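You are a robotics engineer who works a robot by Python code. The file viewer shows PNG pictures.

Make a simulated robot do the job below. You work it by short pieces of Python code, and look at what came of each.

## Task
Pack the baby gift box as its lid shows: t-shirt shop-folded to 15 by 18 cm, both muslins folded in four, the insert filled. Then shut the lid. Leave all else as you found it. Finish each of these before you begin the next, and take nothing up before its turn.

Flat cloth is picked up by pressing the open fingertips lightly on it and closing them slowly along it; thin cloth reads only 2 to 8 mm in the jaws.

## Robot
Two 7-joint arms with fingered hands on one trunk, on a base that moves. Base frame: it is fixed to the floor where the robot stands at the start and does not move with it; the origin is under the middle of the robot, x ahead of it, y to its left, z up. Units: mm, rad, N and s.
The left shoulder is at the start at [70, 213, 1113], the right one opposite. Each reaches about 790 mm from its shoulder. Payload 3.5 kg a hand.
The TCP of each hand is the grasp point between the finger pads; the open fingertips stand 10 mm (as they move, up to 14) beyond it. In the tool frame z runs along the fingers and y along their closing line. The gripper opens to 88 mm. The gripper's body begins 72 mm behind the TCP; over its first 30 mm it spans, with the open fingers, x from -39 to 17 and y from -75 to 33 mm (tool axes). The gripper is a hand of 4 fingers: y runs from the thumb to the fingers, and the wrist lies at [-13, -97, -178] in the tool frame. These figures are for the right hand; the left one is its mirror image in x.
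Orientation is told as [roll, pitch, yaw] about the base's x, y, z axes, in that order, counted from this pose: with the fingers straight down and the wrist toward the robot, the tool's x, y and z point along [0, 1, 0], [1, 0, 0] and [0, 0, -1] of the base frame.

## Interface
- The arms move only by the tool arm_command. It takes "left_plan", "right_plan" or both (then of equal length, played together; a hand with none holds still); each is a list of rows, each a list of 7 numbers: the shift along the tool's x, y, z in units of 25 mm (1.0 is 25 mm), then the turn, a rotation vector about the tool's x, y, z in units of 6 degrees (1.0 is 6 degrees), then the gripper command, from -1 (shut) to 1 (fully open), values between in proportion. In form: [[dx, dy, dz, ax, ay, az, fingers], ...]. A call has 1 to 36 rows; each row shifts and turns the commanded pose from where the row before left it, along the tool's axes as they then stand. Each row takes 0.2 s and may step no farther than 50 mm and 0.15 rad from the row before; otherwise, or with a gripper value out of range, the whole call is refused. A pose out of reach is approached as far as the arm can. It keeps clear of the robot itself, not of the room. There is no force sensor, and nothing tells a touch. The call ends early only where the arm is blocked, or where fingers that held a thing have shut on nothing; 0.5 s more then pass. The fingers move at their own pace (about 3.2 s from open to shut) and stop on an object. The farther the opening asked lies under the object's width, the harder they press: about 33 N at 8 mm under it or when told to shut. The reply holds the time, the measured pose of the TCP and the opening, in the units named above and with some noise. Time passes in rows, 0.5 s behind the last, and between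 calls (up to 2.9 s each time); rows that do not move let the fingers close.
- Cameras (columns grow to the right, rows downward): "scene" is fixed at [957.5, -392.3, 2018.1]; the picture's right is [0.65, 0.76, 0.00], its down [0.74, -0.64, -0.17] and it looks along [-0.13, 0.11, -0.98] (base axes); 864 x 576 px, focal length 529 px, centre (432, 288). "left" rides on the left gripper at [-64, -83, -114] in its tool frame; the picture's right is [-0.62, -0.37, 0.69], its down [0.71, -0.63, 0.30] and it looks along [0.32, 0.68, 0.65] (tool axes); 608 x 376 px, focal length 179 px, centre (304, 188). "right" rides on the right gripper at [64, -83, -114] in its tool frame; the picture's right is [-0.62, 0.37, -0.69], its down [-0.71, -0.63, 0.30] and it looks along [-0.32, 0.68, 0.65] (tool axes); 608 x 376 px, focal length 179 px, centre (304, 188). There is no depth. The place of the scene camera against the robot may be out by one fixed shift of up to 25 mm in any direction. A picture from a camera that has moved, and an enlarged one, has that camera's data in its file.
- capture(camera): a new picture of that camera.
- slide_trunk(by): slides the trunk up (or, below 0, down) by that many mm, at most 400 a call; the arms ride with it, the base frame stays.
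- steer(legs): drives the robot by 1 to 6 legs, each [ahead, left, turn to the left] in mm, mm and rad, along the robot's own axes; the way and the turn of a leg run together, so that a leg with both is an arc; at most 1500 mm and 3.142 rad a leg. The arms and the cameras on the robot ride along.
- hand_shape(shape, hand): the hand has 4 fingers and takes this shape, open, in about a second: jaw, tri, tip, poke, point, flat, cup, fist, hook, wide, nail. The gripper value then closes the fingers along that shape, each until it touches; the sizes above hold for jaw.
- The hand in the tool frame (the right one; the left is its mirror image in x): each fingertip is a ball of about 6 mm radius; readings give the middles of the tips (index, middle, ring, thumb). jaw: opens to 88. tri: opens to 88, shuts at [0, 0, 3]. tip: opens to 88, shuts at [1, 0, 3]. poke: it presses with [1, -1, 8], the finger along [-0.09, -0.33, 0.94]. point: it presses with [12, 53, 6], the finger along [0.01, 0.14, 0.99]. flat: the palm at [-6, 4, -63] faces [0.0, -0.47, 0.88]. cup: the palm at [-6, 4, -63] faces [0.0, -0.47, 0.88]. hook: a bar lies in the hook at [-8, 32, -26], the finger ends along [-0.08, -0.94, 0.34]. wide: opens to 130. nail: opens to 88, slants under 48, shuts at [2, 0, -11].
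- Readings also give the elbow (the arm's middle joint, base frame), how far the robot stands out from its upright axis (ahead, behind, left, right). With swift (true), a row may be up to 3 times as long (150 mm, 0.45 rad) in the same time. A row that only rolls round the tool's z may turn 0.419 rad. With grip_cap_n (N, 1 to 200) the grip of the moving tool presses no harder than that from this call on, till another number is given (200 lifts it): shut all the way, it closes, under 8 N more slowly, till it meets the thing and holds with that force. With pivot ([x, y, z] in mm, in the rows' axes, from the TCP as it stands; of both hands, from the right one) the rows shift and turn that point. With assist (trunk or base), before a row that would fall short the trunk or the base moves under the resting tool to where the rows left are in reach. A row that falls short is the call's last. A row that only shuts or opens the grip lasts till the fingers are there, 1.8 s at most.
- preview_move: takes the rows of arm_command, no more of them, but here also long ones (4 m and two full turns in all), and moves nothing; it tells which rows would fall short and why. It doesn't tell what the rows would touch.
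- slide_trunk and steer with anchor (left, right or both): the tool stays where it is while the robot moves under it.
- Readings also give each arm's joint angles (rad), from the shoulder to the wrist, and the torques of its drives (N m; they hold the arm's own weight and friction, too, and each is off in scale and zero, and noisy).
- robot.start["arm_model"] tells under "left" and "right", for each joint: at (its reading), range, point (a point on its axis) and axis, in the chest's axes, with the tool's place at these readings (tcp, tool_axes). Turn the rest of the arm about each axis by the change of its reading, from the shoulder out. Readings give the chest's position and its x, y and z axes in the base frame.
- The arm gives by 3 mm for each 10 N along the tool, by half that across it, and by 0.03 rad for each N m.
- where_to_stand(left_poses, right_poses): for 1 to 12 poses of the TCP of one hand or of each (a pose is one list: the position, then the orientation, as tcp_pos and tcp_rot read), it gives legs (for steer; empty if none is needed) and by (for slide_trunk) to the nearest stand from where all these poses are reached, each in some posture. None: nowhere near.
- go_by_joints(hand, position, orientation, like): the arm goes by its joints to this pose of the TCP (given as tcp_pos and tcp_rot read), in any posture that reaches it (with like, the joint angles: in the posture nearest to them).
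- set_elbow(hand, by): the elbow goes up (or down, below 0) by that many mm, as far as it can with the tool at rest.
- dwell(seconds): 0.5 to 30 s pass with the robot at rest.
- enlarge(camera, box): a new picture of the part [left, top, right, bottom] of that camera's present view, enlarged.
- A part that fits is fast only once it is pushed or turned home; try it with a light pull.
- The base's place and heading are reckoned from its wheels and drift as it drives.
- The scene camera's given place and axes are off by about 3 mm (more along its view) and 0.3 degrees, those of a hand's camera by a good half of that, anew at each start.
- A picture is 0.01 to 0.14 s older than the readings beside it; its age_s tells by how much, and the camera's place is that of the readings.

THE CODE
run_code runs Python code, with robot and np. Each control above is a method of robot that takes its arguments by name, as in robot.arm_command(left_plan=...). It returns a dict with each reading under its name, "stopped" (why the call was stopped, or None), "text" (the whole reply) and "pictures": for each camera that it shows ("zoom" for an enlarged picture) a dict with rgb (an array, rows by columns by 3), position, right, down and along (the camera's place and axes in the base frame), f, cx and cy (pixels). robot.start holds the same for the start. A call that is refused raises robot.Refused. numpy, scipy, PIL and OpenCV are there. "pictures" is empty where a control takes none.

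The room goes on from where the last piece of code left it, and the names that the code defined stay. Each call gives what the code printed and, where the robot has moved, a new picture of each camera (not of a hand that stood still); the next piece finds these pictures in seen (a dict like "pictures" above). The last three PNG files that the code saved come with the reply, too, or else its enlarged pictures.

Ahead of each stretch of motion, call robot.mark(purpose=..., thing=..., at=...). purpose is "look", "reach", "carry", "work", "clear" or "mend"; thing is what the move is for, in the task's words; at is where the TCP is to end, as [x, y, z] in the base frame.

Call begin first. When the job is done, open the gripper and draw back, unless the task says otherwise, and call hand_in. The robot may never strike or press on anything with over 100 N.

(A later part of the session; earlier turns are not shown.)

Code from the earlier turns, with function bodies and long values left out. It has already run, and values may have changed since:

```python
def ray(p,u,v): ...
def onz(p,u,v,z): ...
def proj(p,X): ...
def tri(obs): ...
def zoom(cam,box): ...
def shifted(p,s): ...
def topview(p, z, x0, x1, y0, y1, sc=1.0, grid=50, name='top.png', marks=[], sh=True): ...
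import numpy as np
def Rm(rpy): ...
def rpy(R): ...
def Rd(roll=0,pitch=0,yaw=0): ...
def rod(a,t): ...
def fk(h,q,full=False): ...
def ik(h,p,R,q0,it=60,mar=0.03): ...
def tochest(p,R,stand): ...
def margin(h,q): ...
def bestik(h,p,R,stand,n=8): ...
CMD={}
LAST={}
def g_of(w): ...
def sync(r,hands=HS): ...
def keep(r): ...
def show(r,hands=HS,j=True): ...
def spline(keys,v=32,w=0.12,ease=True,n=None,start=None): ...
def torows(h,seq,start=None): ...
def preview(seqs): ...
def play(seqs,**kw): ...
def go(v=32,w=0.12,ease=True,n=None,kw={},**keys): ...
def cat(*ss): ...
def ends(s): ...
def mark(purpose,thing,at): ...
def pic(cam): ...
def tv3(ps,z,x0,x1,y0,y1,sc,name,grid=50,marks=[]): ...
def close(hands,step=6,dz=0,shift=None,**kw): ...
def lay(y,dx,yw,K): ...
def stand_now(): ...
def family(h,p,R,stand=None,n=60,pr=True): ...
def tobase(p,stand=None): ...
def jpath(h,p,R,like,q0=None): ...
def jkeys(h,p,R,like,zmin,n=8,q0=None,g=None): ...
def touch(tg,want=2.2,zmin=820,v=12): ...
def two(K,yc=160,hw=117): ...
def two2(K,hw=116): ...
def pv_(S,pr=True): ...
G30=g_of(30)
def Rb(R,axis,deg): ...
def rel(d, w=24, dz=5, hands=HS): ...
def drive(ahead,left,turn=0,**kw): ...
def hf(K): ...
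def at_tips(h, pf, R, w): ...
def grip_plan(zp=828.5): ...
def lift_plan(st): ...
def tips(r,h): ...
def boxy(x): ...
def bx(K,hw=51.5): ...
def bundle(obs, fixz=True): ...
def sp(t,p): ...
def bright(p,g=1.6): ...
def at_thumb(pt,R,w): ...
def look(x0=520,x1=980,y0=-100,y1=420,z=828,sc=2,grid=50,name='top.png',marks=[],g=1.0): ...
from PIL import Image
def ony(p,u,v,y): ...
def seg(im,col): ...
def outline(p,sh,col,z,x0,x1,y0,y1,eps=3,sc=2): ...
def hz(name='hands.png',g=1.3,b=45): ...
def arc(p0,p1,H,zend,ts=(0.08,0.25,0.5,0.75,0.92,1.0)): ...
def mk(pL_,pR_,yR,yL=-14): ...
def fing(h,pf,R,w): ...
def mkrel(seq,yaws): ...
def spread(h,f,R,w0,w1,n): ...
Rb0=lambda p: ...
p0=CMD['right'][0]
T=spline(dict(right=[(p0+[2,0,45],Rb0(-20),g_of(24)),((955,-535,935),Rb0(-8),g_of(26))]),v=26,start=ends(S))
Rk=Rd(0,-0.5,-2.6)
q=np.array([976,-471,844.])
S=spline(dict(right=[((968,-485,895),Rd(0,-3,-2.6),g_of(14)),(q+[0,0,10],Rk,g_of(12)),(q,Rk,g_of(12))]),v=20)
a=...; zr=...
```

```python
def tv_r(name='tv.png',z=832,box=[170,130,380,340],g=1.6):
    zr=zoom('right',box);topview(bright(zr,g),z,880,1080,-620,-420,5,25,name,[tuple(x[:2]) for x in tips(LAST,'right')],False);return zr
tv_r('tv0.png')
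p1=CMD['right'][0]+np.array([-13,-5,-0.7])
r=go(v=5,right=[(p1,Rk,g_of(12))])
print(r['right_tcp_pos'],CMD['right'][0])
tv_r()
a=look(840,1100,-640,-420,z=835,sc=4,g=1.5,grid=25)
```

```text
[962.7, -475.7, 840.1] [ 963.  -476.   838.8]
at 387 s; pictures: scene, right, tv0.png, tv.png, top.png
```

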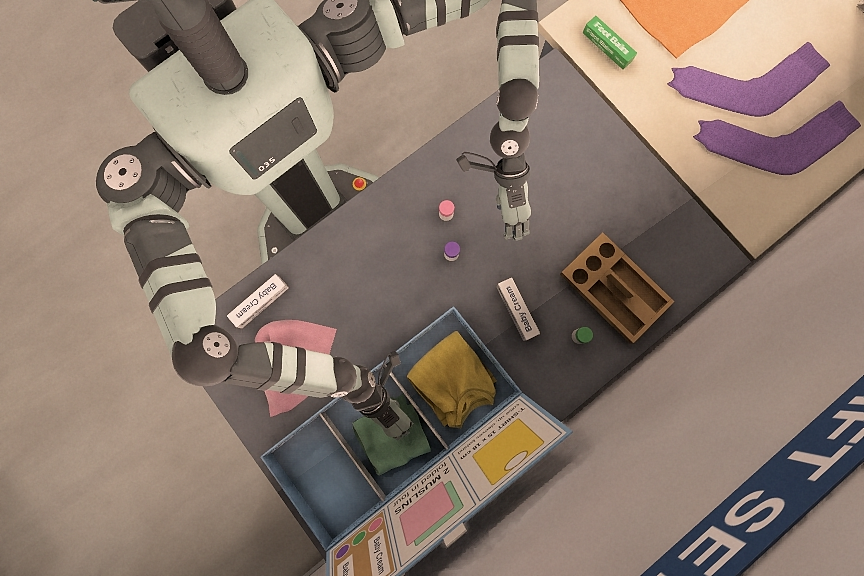

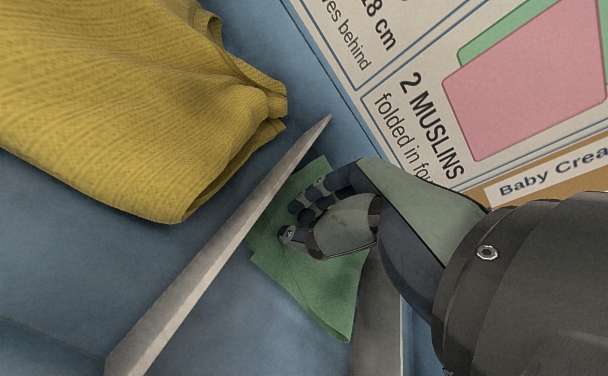

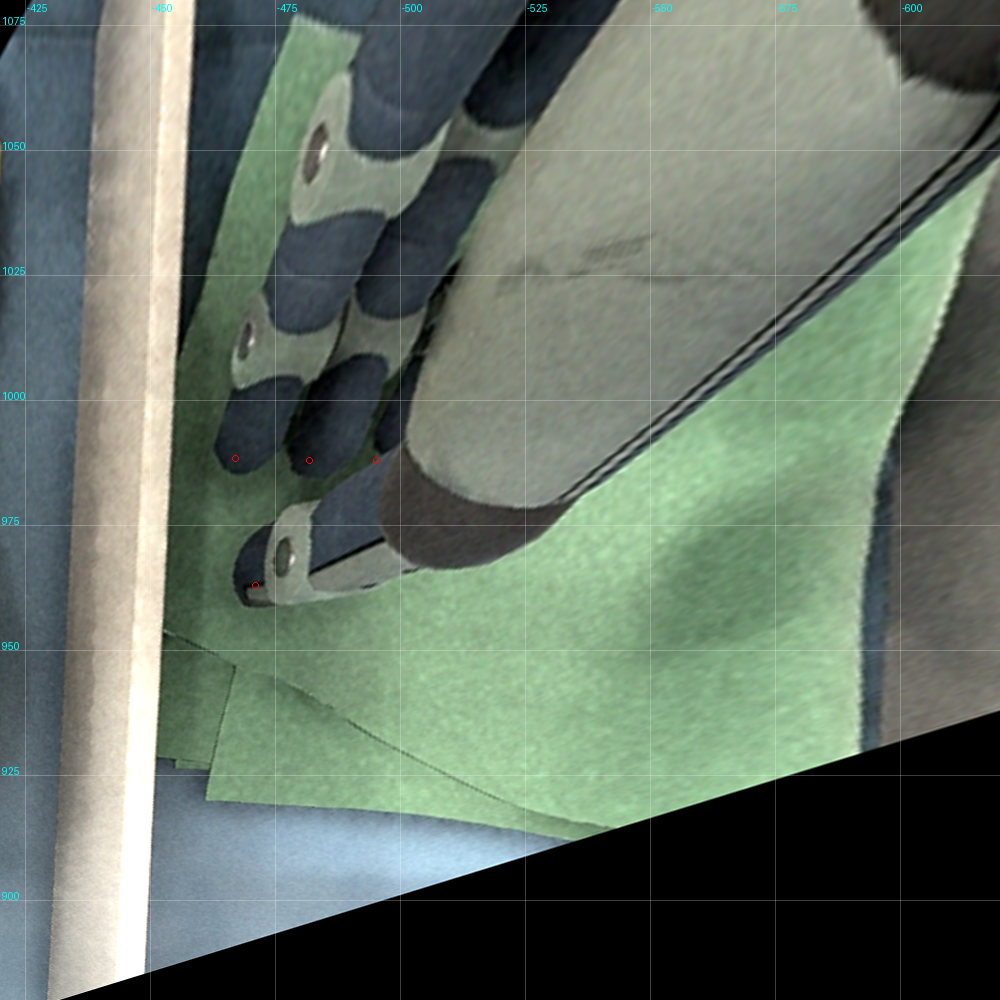

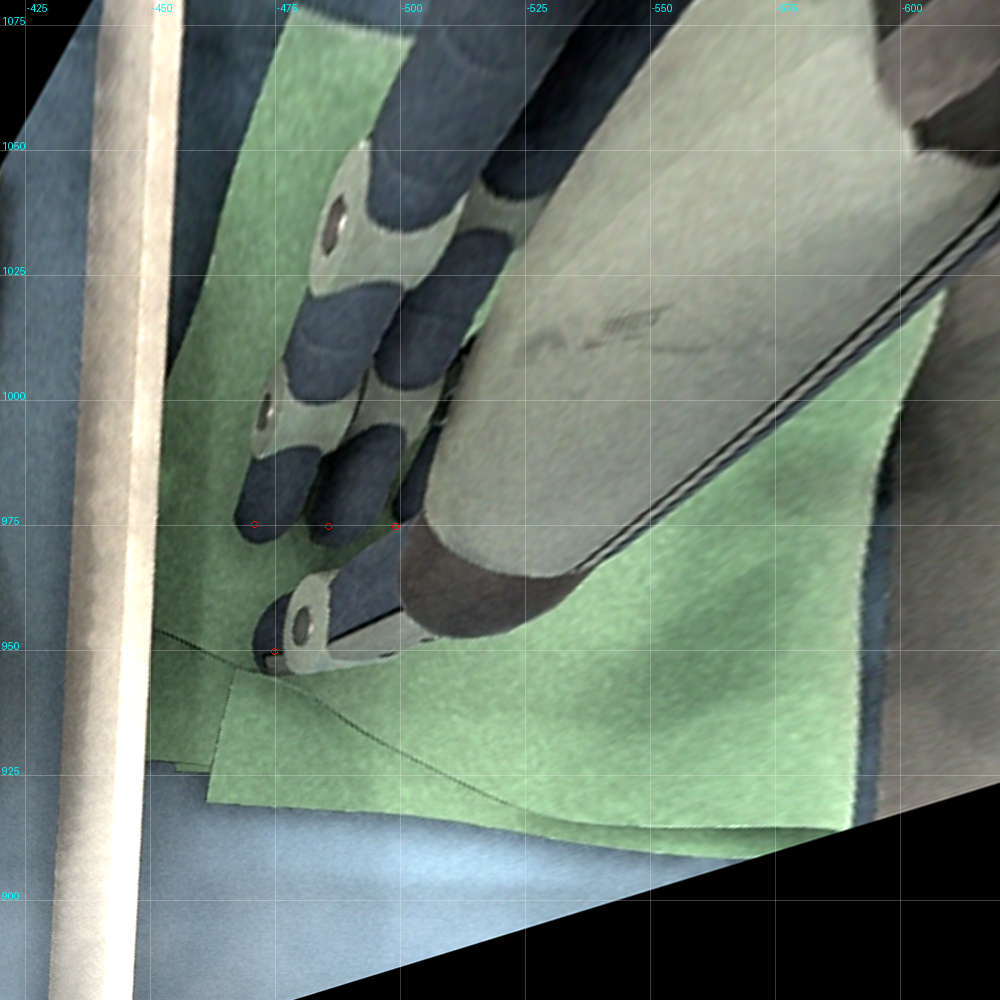

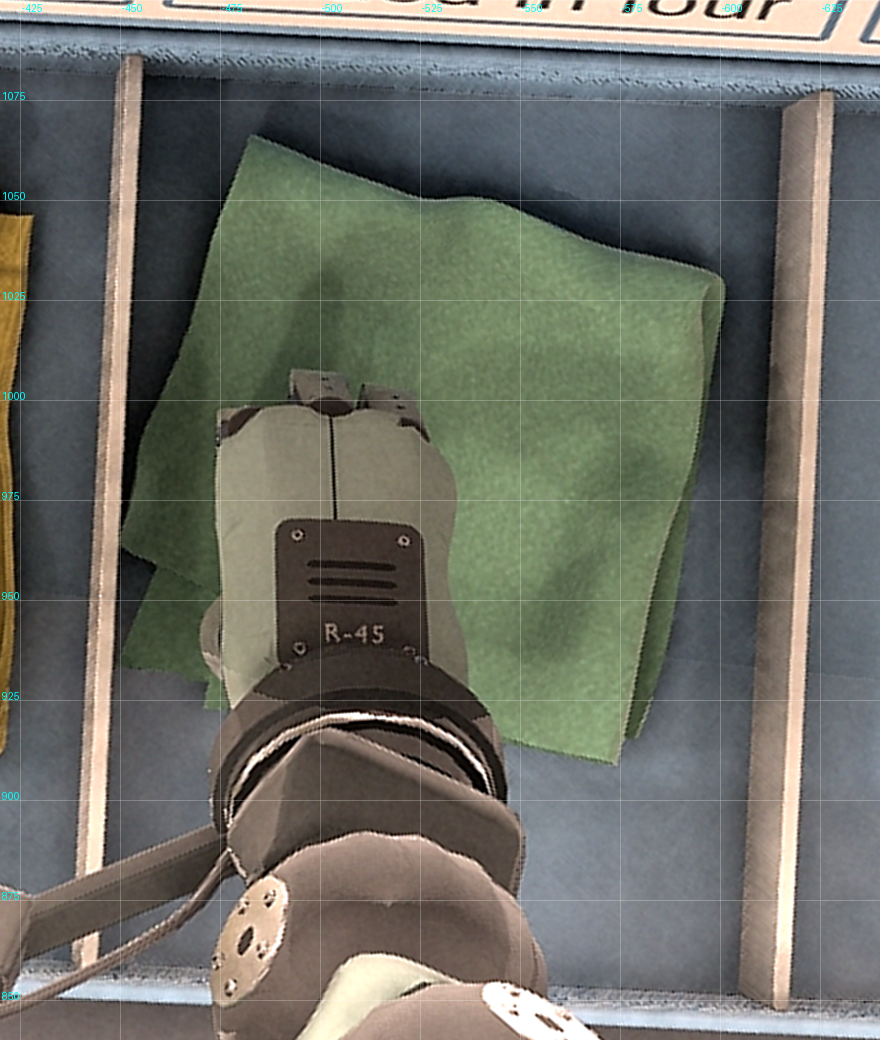

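```python
Rk2=Rd(0,3,-2.6)
p1=CMD['right'][0]
r=go(v=4,right=[(p1+[0,0,-1.5],Rk2,g_of(12)),(p1+[-8,-3,-1.8],Rk2,g_of(12))],n=4)
print(r['right_tcp_pos'],CMD['right'][0],tips(r,'right'))
tv_r()
a=look(840,1100,-640,-420,z=835,sc=4,g=1.5,grid=25)
```

```text
[954.2, -478.8, 838.0] [ 955. -479.  837.] [[ 965.6 -473.9  834.8]
 [ 966.1 -488.7  834.3]
 [ 966.2 -502.3  836.1]
 [ 941.1 -478.   836.4]]
at 388 s; pictures: scene, right, tv.png, top.png
```

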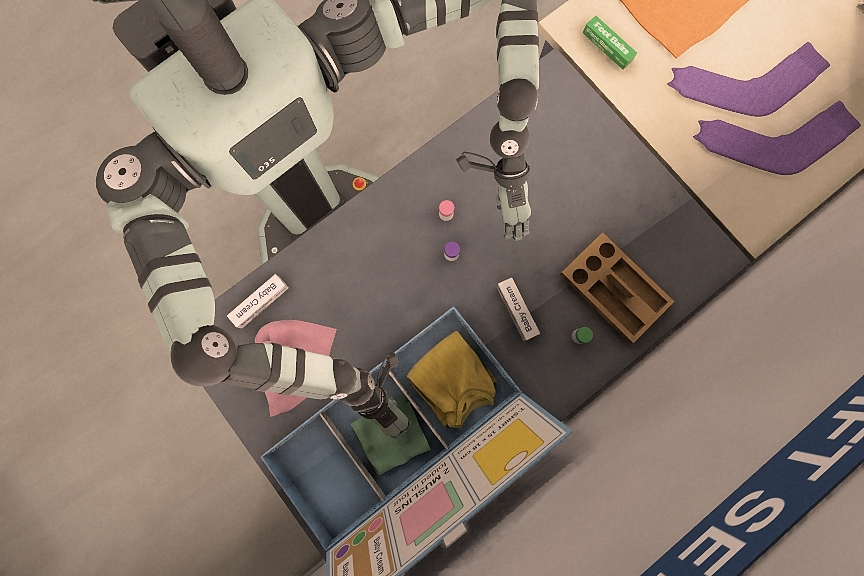

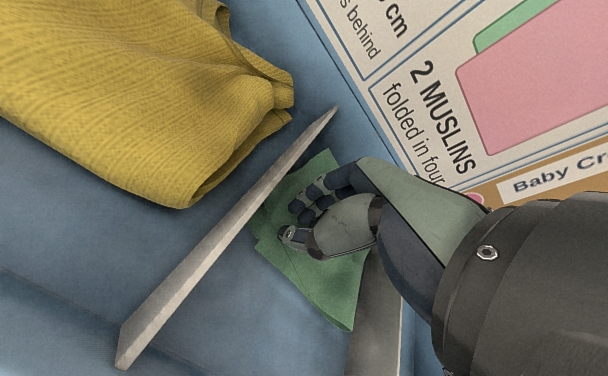

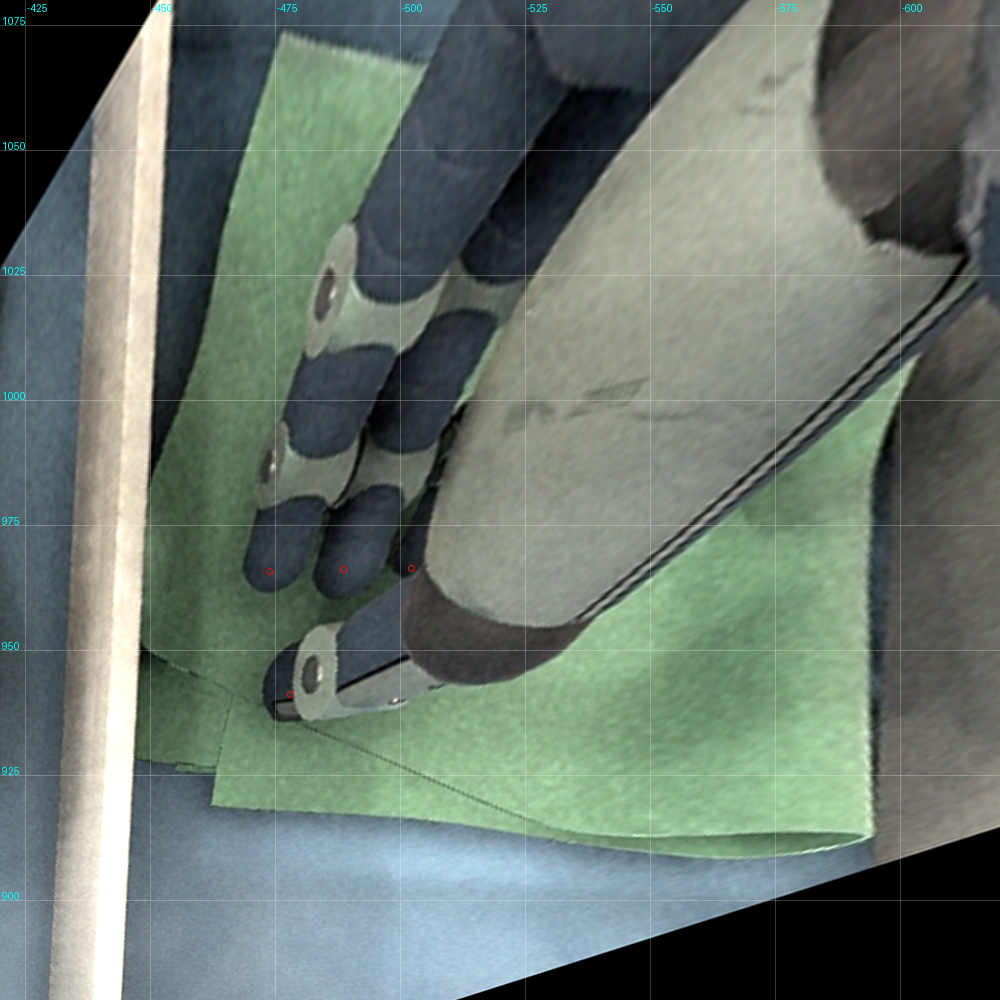

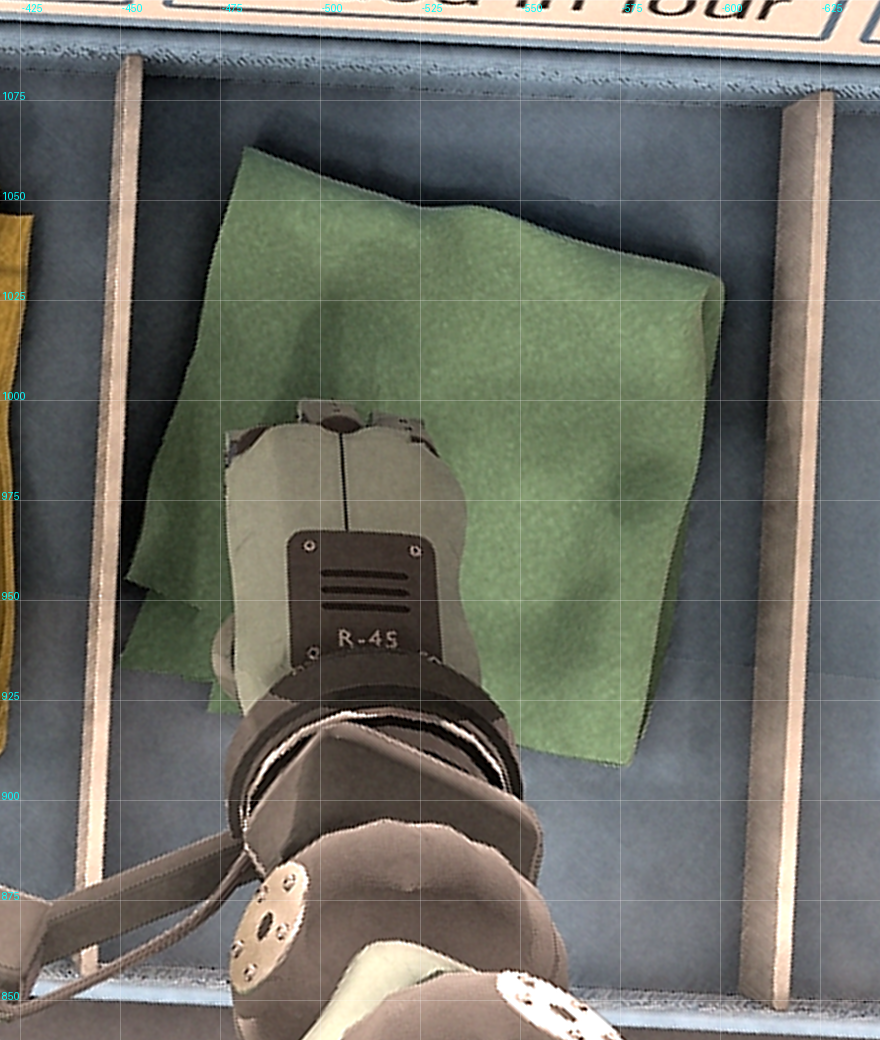

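```python
p1=CMD['right'][0]
r=go(v=4,right=[(p1+[-21,-6,-0.2],Rk2,g_of(12))],n=6)
print(r['right_tcp_pos'],CMD['right'][0],tips(r,'right'))
tv_r()
a=look(840,1100,-640,-420,z=835,sc=4,g=1.5,grid=25)
```

```text
[934.0, -485.0, 838.6] [ 934.  -485.   836.8] [[ 945.4 -480.1  835.4]
 [ 945.9 -494.9  834.9]
 [ 946.  -508.5  836.7]
 [ 920.9 -484.2  837. ]]
at 390 s; pictures: scene, right, tv.png, top.png
```

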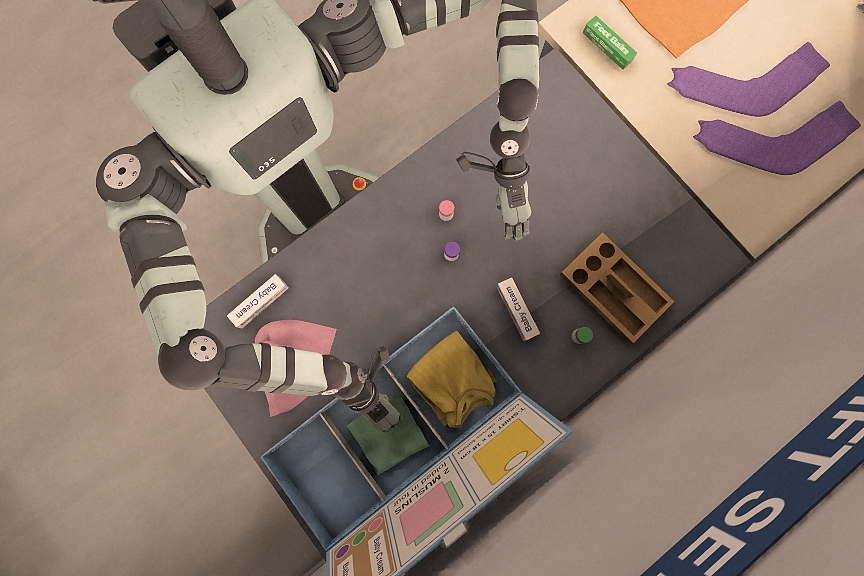

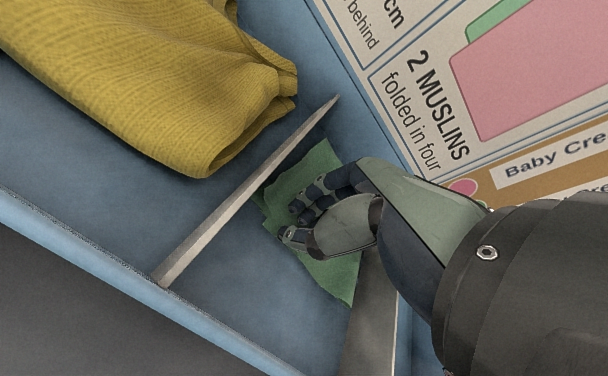

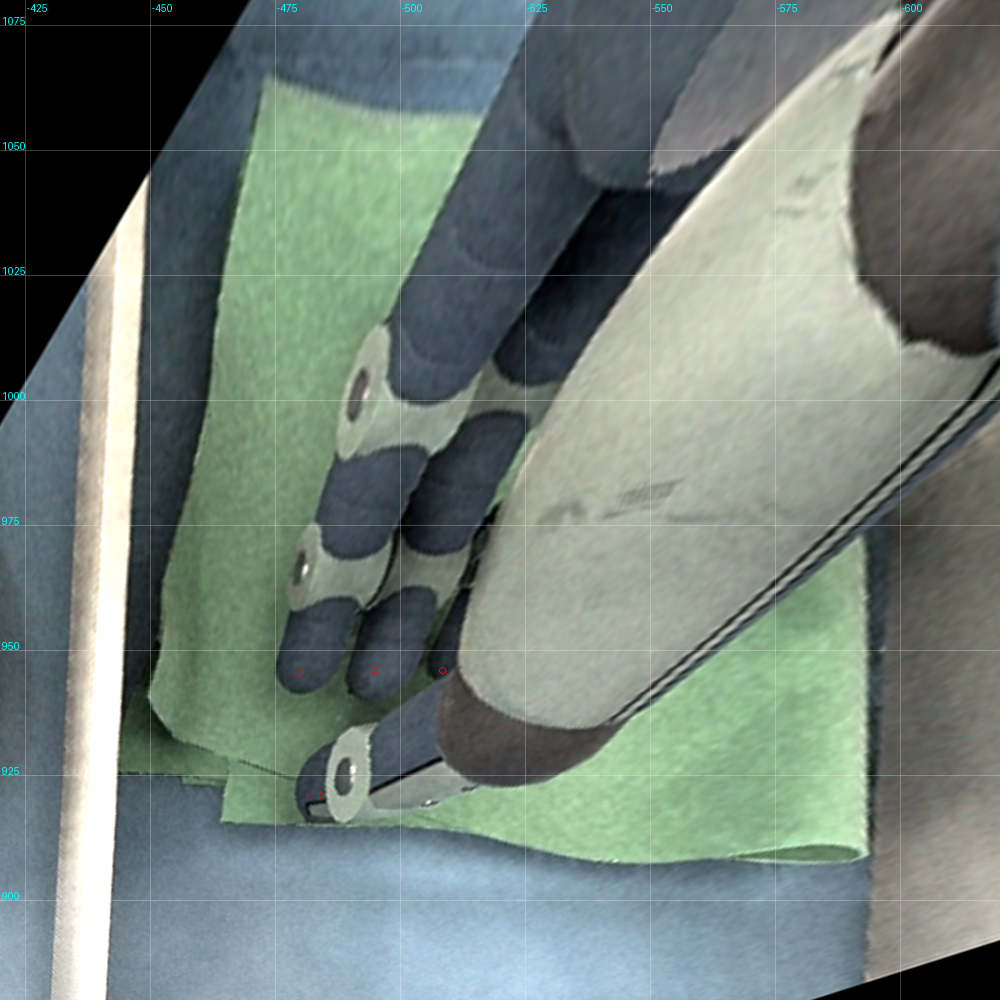

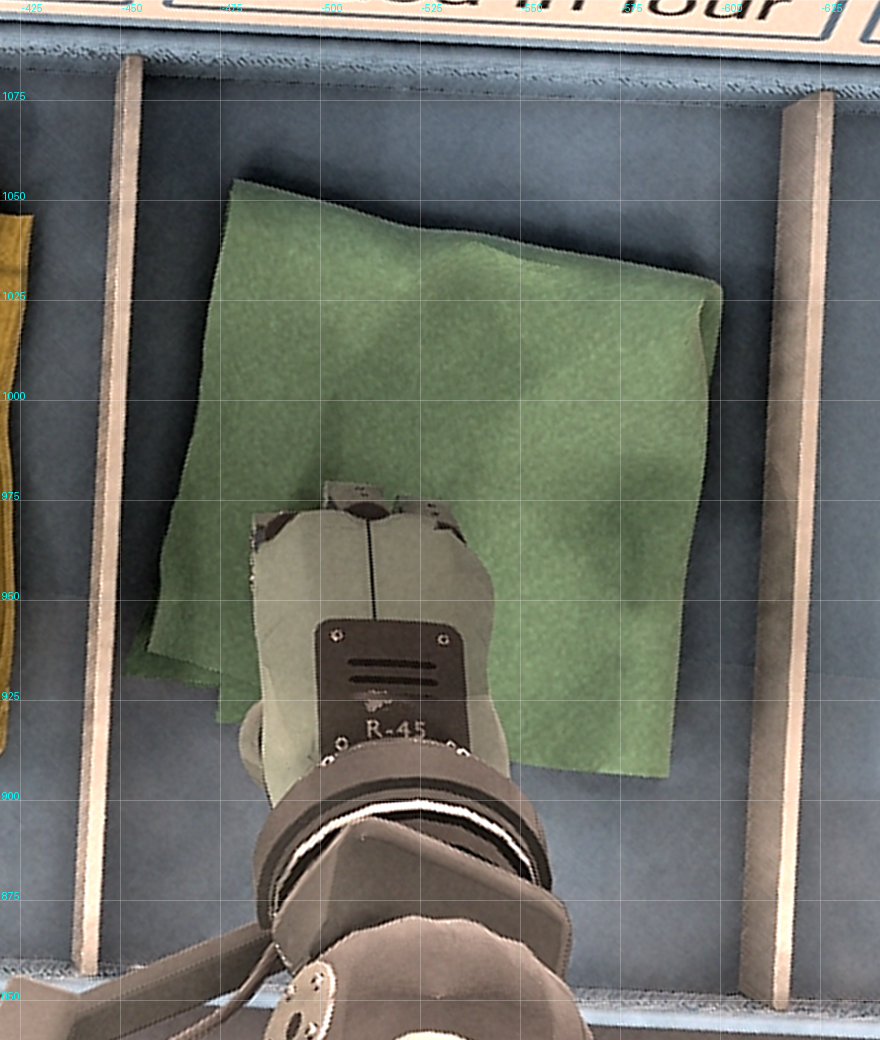

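```python
p1=CMD['right'][0]
S=dict(right=[(p1+[-3,-1,0],Rk2,g_of(12)),(p1+[-6,-2,0],Rk2,g_of(12)),(p1+[-7,-2,6],Rk2,g_of(12))])
T=spline(dict(right=[(p1+[-6,-6,70],Rd(0,0,-2.6),g_of(18)),((880,-600,955),Rd(0,0,-2),g_of(26)),((830,-730,965),Rd(0,0,0),G30)]),v=30,start=ends(S))
if pv_(cat(S,T)):
    mark('clear','green muslin',[830,-730,965])
    r=play(cat(S,T))
    a=look(840,1100,-640,-420,z=833,sc=3,g=1.5,grid=25,name='box.png')
    a=look(570,840,-760,-440,z=826,sc=3.6,g=1.15,grid=25)
    pr=pic('right');Image.fromarray(bright(pr,1.1)['rgb']).resize((1216,752),Image.LANCZOS).save('zr.png')
```

```text
16 rows: every row is in reach
at 394 s; pictures: scene, right, box.png, top.png, zr.png
```

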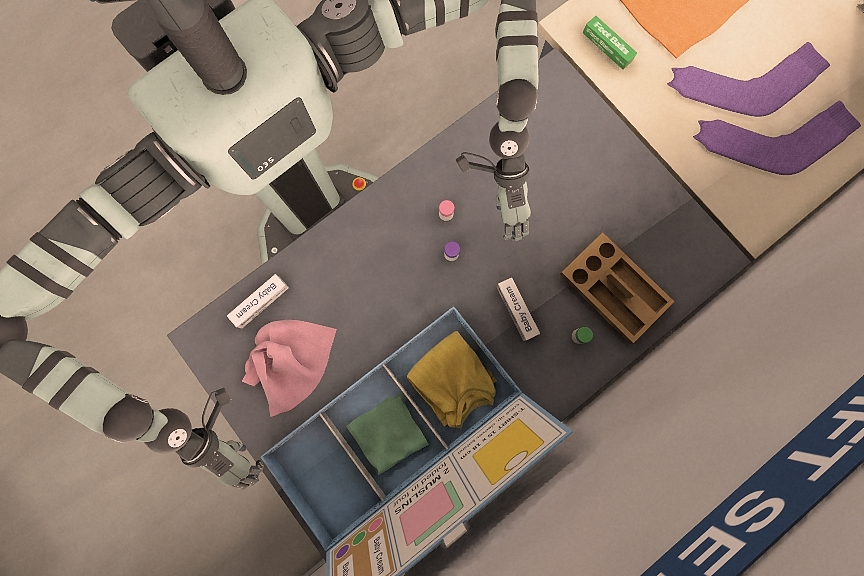

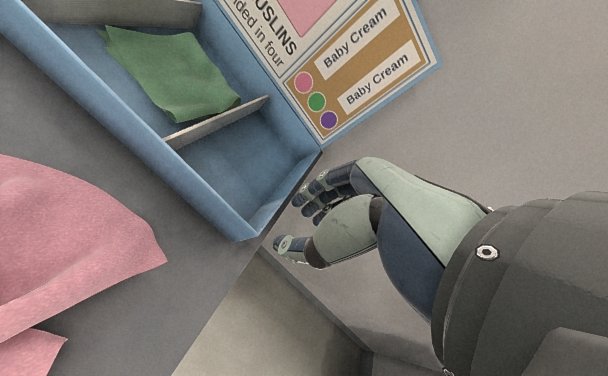

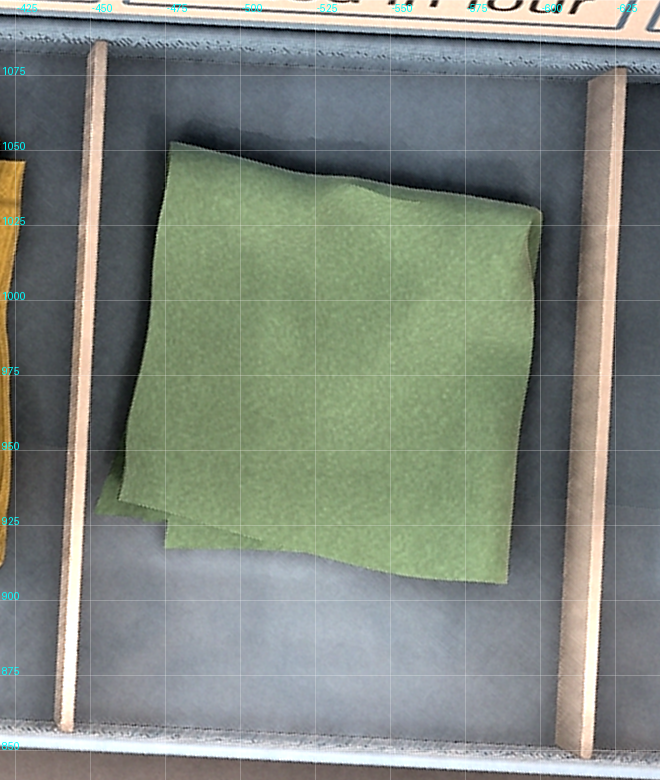

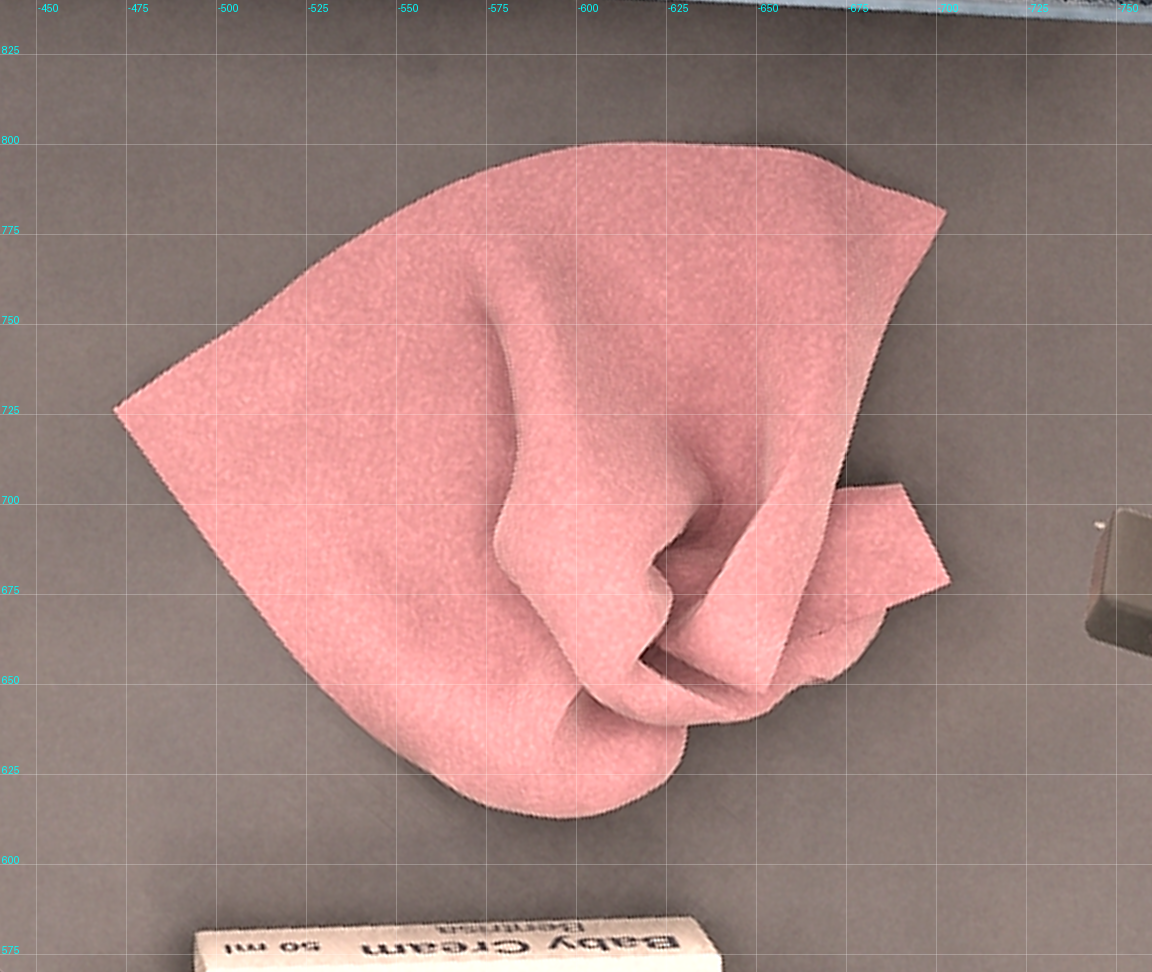

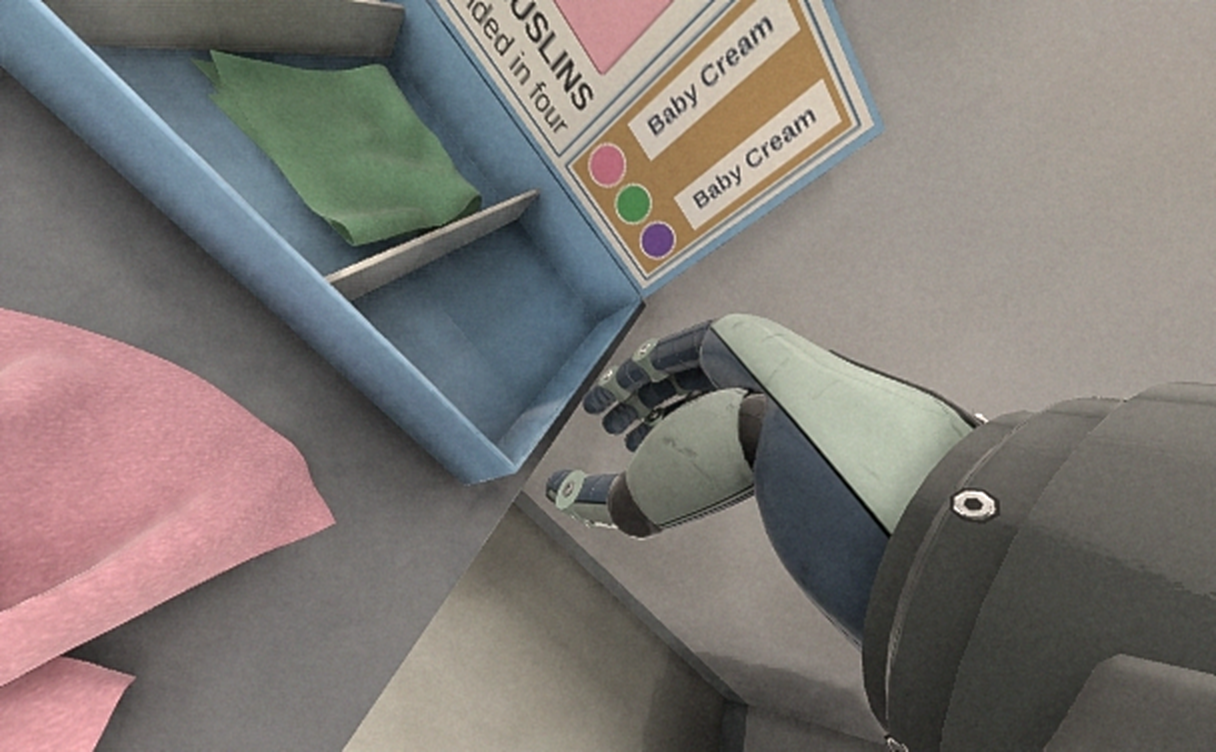

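```python
for st in [(200,-520,0.0,1210),(200,-600,0.0,1210),(230,-560,0.0,1210),(200,-600,0.15,1210),(170,-480,0.0,1210)]:
    print(st)
    for h,p,R in [('left',(738,-490,828),Rd(0,0,33)),('left',(790,-440,835),Rd(0,0,-3)),('right',(783,-668,828),Rd(0,0,-8)),('left',(740,-450,1110),Rd(0,0,-8)),('right',(730,-660,1110),Rd(0,0,0))]:
        b=bestik(h,np.array(p,float),R,st);print('  ',h,p,None if b is None else (round(b[0],2),b[1]))
print(LAST['left_joint angles'],LAST['right_joint angles'])
```

```text
(200, -520, 0.0, 1210)
   left (738, -490, 828) (np.float64(0.35), array([ 0.71,  0.11,  2.05,  1.39, -0.21,  1.65, -1.82]))
   left (790, -440, 835) (np.float64(0.65), array([ 1.33,  0.37,  1.43,  1.33,  0.82,  0.63, -0.86]))
   right (783, -668, 828) (np.float64(0.74), array([ 1.64,  0.34,  0.85,  1.45,  0.68,  0.47, -0.33]))
   left (740, -450, 1110) (np.float64(0.54), array([ 2.43,  0.26,  0.86,  1.79,  0.8 , -0.09, -0.2 ]))
   right (730, -660, 1110) (np.float64(0.47), array([ 2.49,  0.41,  0.78,  1.91,  0.86, -0.04, -0.17]))
(200, -600, 0.0, 1210)
   left (738, -490, 828) (np.float64(0.39), array([ 0.66,  0.23,  2.01,  1.47, -0.96,  1.62, -2.53]))
   left (790, -440, 835) (np.float64(0.76), array([ 1.73,  0.36,  0.68,  1.47,  0.44,  0.35, -0.5 ]))
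   right (783, -668, 828) (np.float64(0.5), array([ 1.16,  0.3 ,  1.7 ,  1.27,  0.97,  0.89, -0.81]))
   left (740, -450, 1110) (np.float64(0.57), array([ 2.4 ,  0.54,  0.9 ,  1.85,  0.9 , -0.03, -0.42]))
   right (730, -660, 1110) (np.float64(0.3), array([ 2.67, -0.07,  0.49,  1.85,  0.41, -0.2 ,  0.2 ]))
(230, -560, 0.0, 1210)
   left (738, -490, 828) (np.float64(0.19), array([ 1.75, -0.21,  0.64,  1.51,  1.04,  0.24,  0.75]))
   left (790, -440, 835) (np.float64(0.79), array([ 1.58,  0.43,  1.  ,  1.57,  0.67,  0.55, -0.58]))
   right (783, -668, 828) (np.float64(0.66), array([ 1.64,  0.26,  0.88,  1.54,  0.79,  0.55, -0.17]))
   left (740, -450, 1110) (np.float64(0.41), array([ 2.34,  0.51,  1.08,  1.95,  1.05,  0.03, -0.29]))
   right (730, -660, 1110) (np.float64(0.27), array([ 2.31,  0.45,  1.16,  1.96,  1.2 ,  0.06, -0.09]))
(200, -600, 0.15, 1210)
   left (738, -490, 828) (np.float64(0.25), array([ 1.48, -0.05,  1.12,  1.18,  1.21,  0.56,  0.15]))
   left (790, -440, 835) (np.float64(0.63), array([ 1.58,  0.23,  0.93,  1.27,  0.55,  0.31, -0.71]))
   right (783, -668, 828) (np.float64(0.68), array([ 1.68,  0.28,  0.78,  1.5 ,  0.79,  0.49, -0.04]))
   left (740, -450, 1110) (np.float64(0.56), array([ 2.27,  0.37,  1.05,  1.69,  0.9 , -0.06, -0.5 ]))
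   right (730, -660, 1110) (np.float64(0.27), array([ 2.7 ,  0.13,  0.48,  1.98,  0.58, -0.13,  0.17]))
(170, -480, 0.0, 1210)
   left (738, -490, 828) (np.float64(0.32), array([ 0.78, -0.08,  2.06,  1.08, -0.32,  1.55, -1.92]))
   left (790, -440, 835) (np.float64(0.58), array([ 1.34,  0.18,  1.43,  1.06,  0.8 ,  0.55, -0.91]))
   right (783, -668, 828) (np.float64(0.78), array([ 1.64,  0.38,  0.79,  1.32,  0.58,  0.35, -0.44]))
   left (740, -450, 1110) (np.float64(0.44), array([ 2.43,  0.04,  0.72,  1.59,  0.64, -0.21, -0.12]))
   right (730, -660, 1110) (np.float64(0.52), array([ 2.44,  0.5 ,  0.76,  1.78,  0.85, -0.06, -0.34]))
[1.897, 1.312, 1.145, 2.145, 0.824, 0.227, -1.248] [2.499, 1.319, 0.41, 1.85, 0.686, 0.14, -1.155]
at 394 s; pictures: none, as the robot has not moved
```

```python
mark('reach','pink muslin',[738,-487,828])
r=drive(-152,-228,0,anchor='right')
print(r['left_joint angles'],r['right_joint angles'])
RL=Rd(0,-0.6,25)
pL=np.array([738,-486,827.])
S=spline(dict(left=[((715,-430,925),Rd(0,0,8),g_of(36)),(pL+[0,4,45],Rd(0,-0.6,23),G30),(pL+[0,0,16],RL,G30)]),v=30)
pv_(S)
pr=pic('right');tv3([(pr,False)],824,640,860,-780,-440,2.6,'tv.png',25)
```

```text
t 399.6 stopped None base [196.3, -531.4, -0.002] chest z 1211.3
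  left [ 651.1 -263.1  964.4] [  0.1  -0.1 -24.6] w 51.7 err [0. 0. 0.] 0.0
  right [ 834.1 -724.8  966. ] [ 0.  -0.2  0.5] w 29.6 err [0. 0. 0.] 0.0
[1.899, 1.314, 1.145, 2.149, 0.826, 0.229, -1.248] [1.974, 0.433, 0.773, 1.421, 0.644, 0.101, -0.55]
12 rows: every row is in reach
at 400 s; pictures: scene, right, left, tv.png
```

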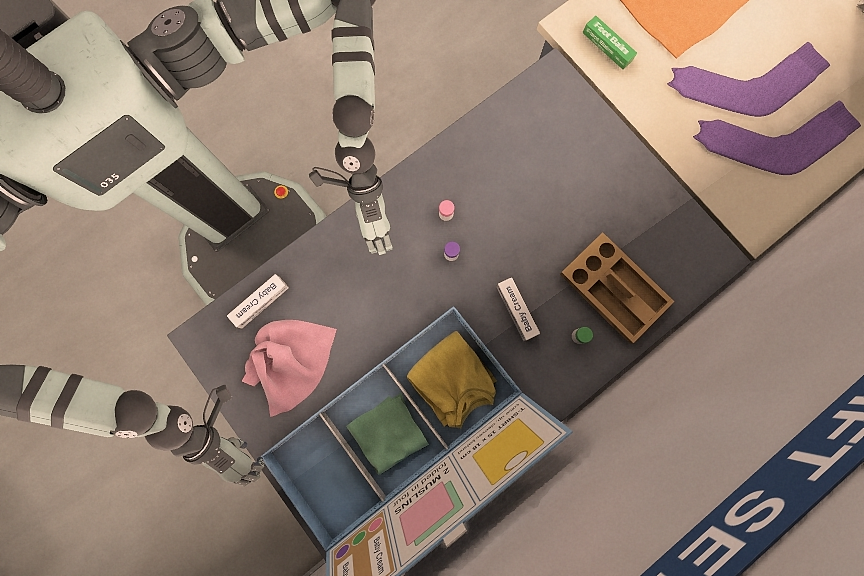

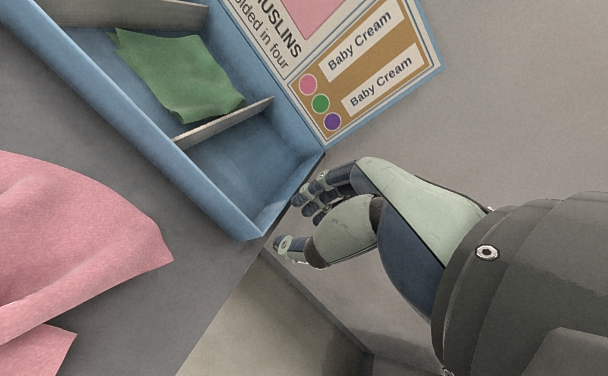

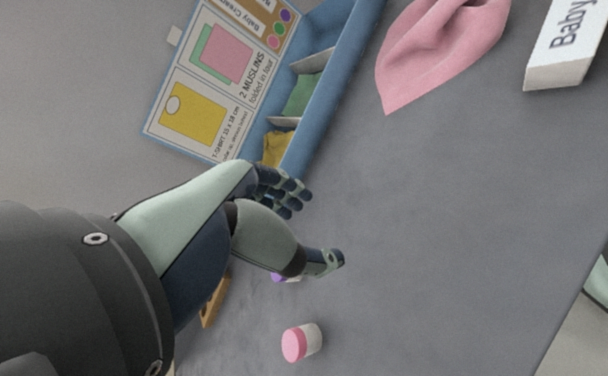

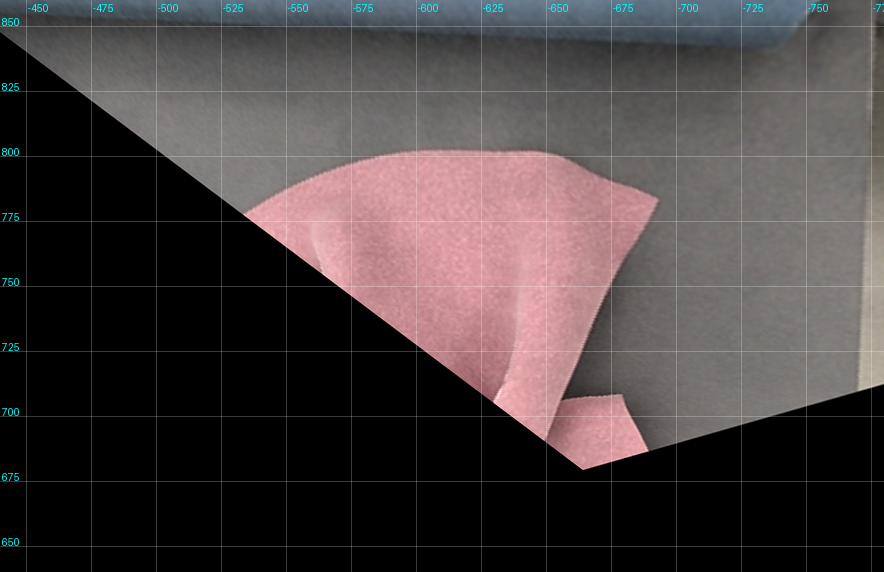

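```python
r=play(S)
print(r['left_joint angles'],tips(r,'left'))
pl=pic('left');tv3([(pl,False)],823,660,820,-620,-420,4,'tv.png',25,marks=[tuple(x[:2]) for x in tips(LAST,'left')])
```

```text
[1.606, -0.028, 0.99, 1.363, 1.206, 0.482, 0.33] [[ 759.7 -481.1  841.2]
 [ 753.5 -468.4  841.5]
 [ 747.9 -456.   844.7]
 [ 718.7 -495.2  840.4]]
at 403 s; pictures: scene, left, tv.png
```

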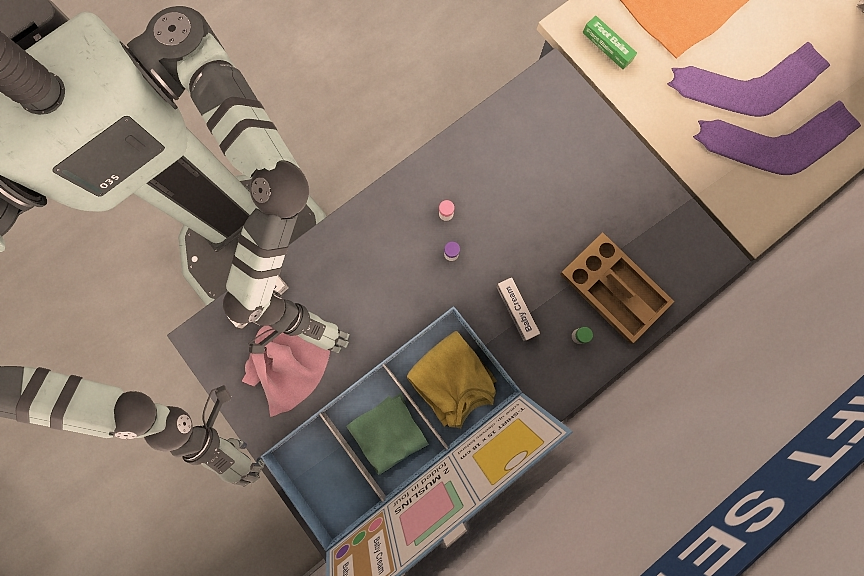

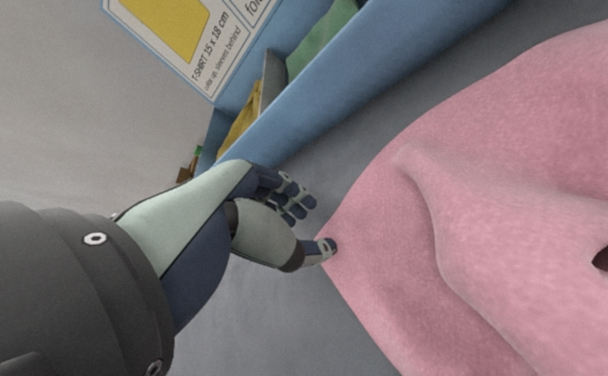

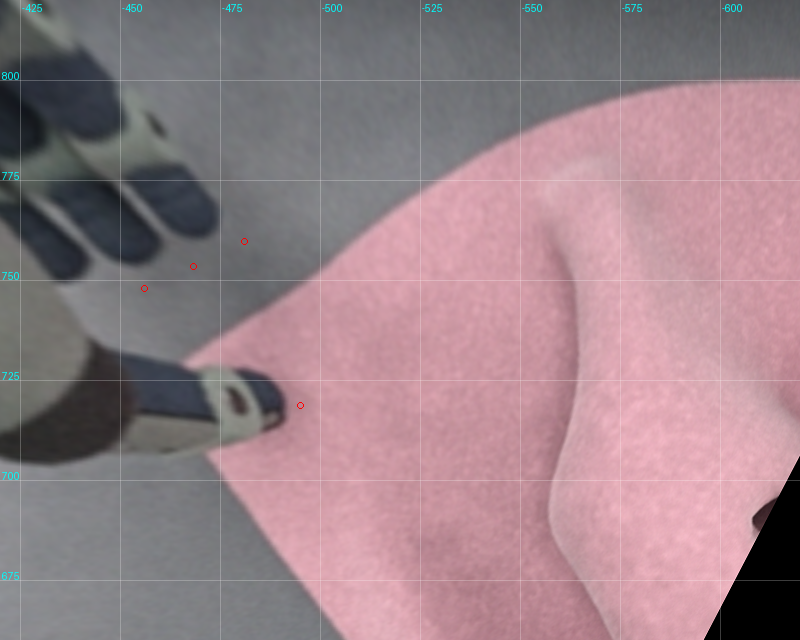

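```python
r=touch({'left':(pL+[-1,-0.7,-0.3],RL)},want=3.0)
print(tips(r,'left'))
r=play({'left':[(CMD['left'][0],RL,g_of(w)) for w in (26,22,18,18)]})
print(tips(r,'left'),r['left_gripper_width'])
a=zoom('left',[265,170,375,290]);Image.fromarray(bright(a,1.3)['rgb']).resize((1216,752),Image.LANCZOS).save('zl.png')
pl=pic('left');tv3([(pl,False)],823,660,820,-620,-420,4,'tv.png',25,marks=[tuple(x[:2]) for x in tips(LAST,'left')])
```

```text
press {'left': np.float64(3.6)}
[[ 758.  -481.6  827.8]
 [ 751.8 -468.9  828.2]
 [ 746.2 -456.5  831.3]
 [ 717.3 -493.5  826.8]]
[[ 746.9 -485.5  826.4]
 [ 744.7 -472.5  826.8]
 [ 734.9 -461.1  828.4]
 [ 733.6 -488.   828.6]] 12.5
at 406 s; pictures: scene, left, zl.png, tv.png
```

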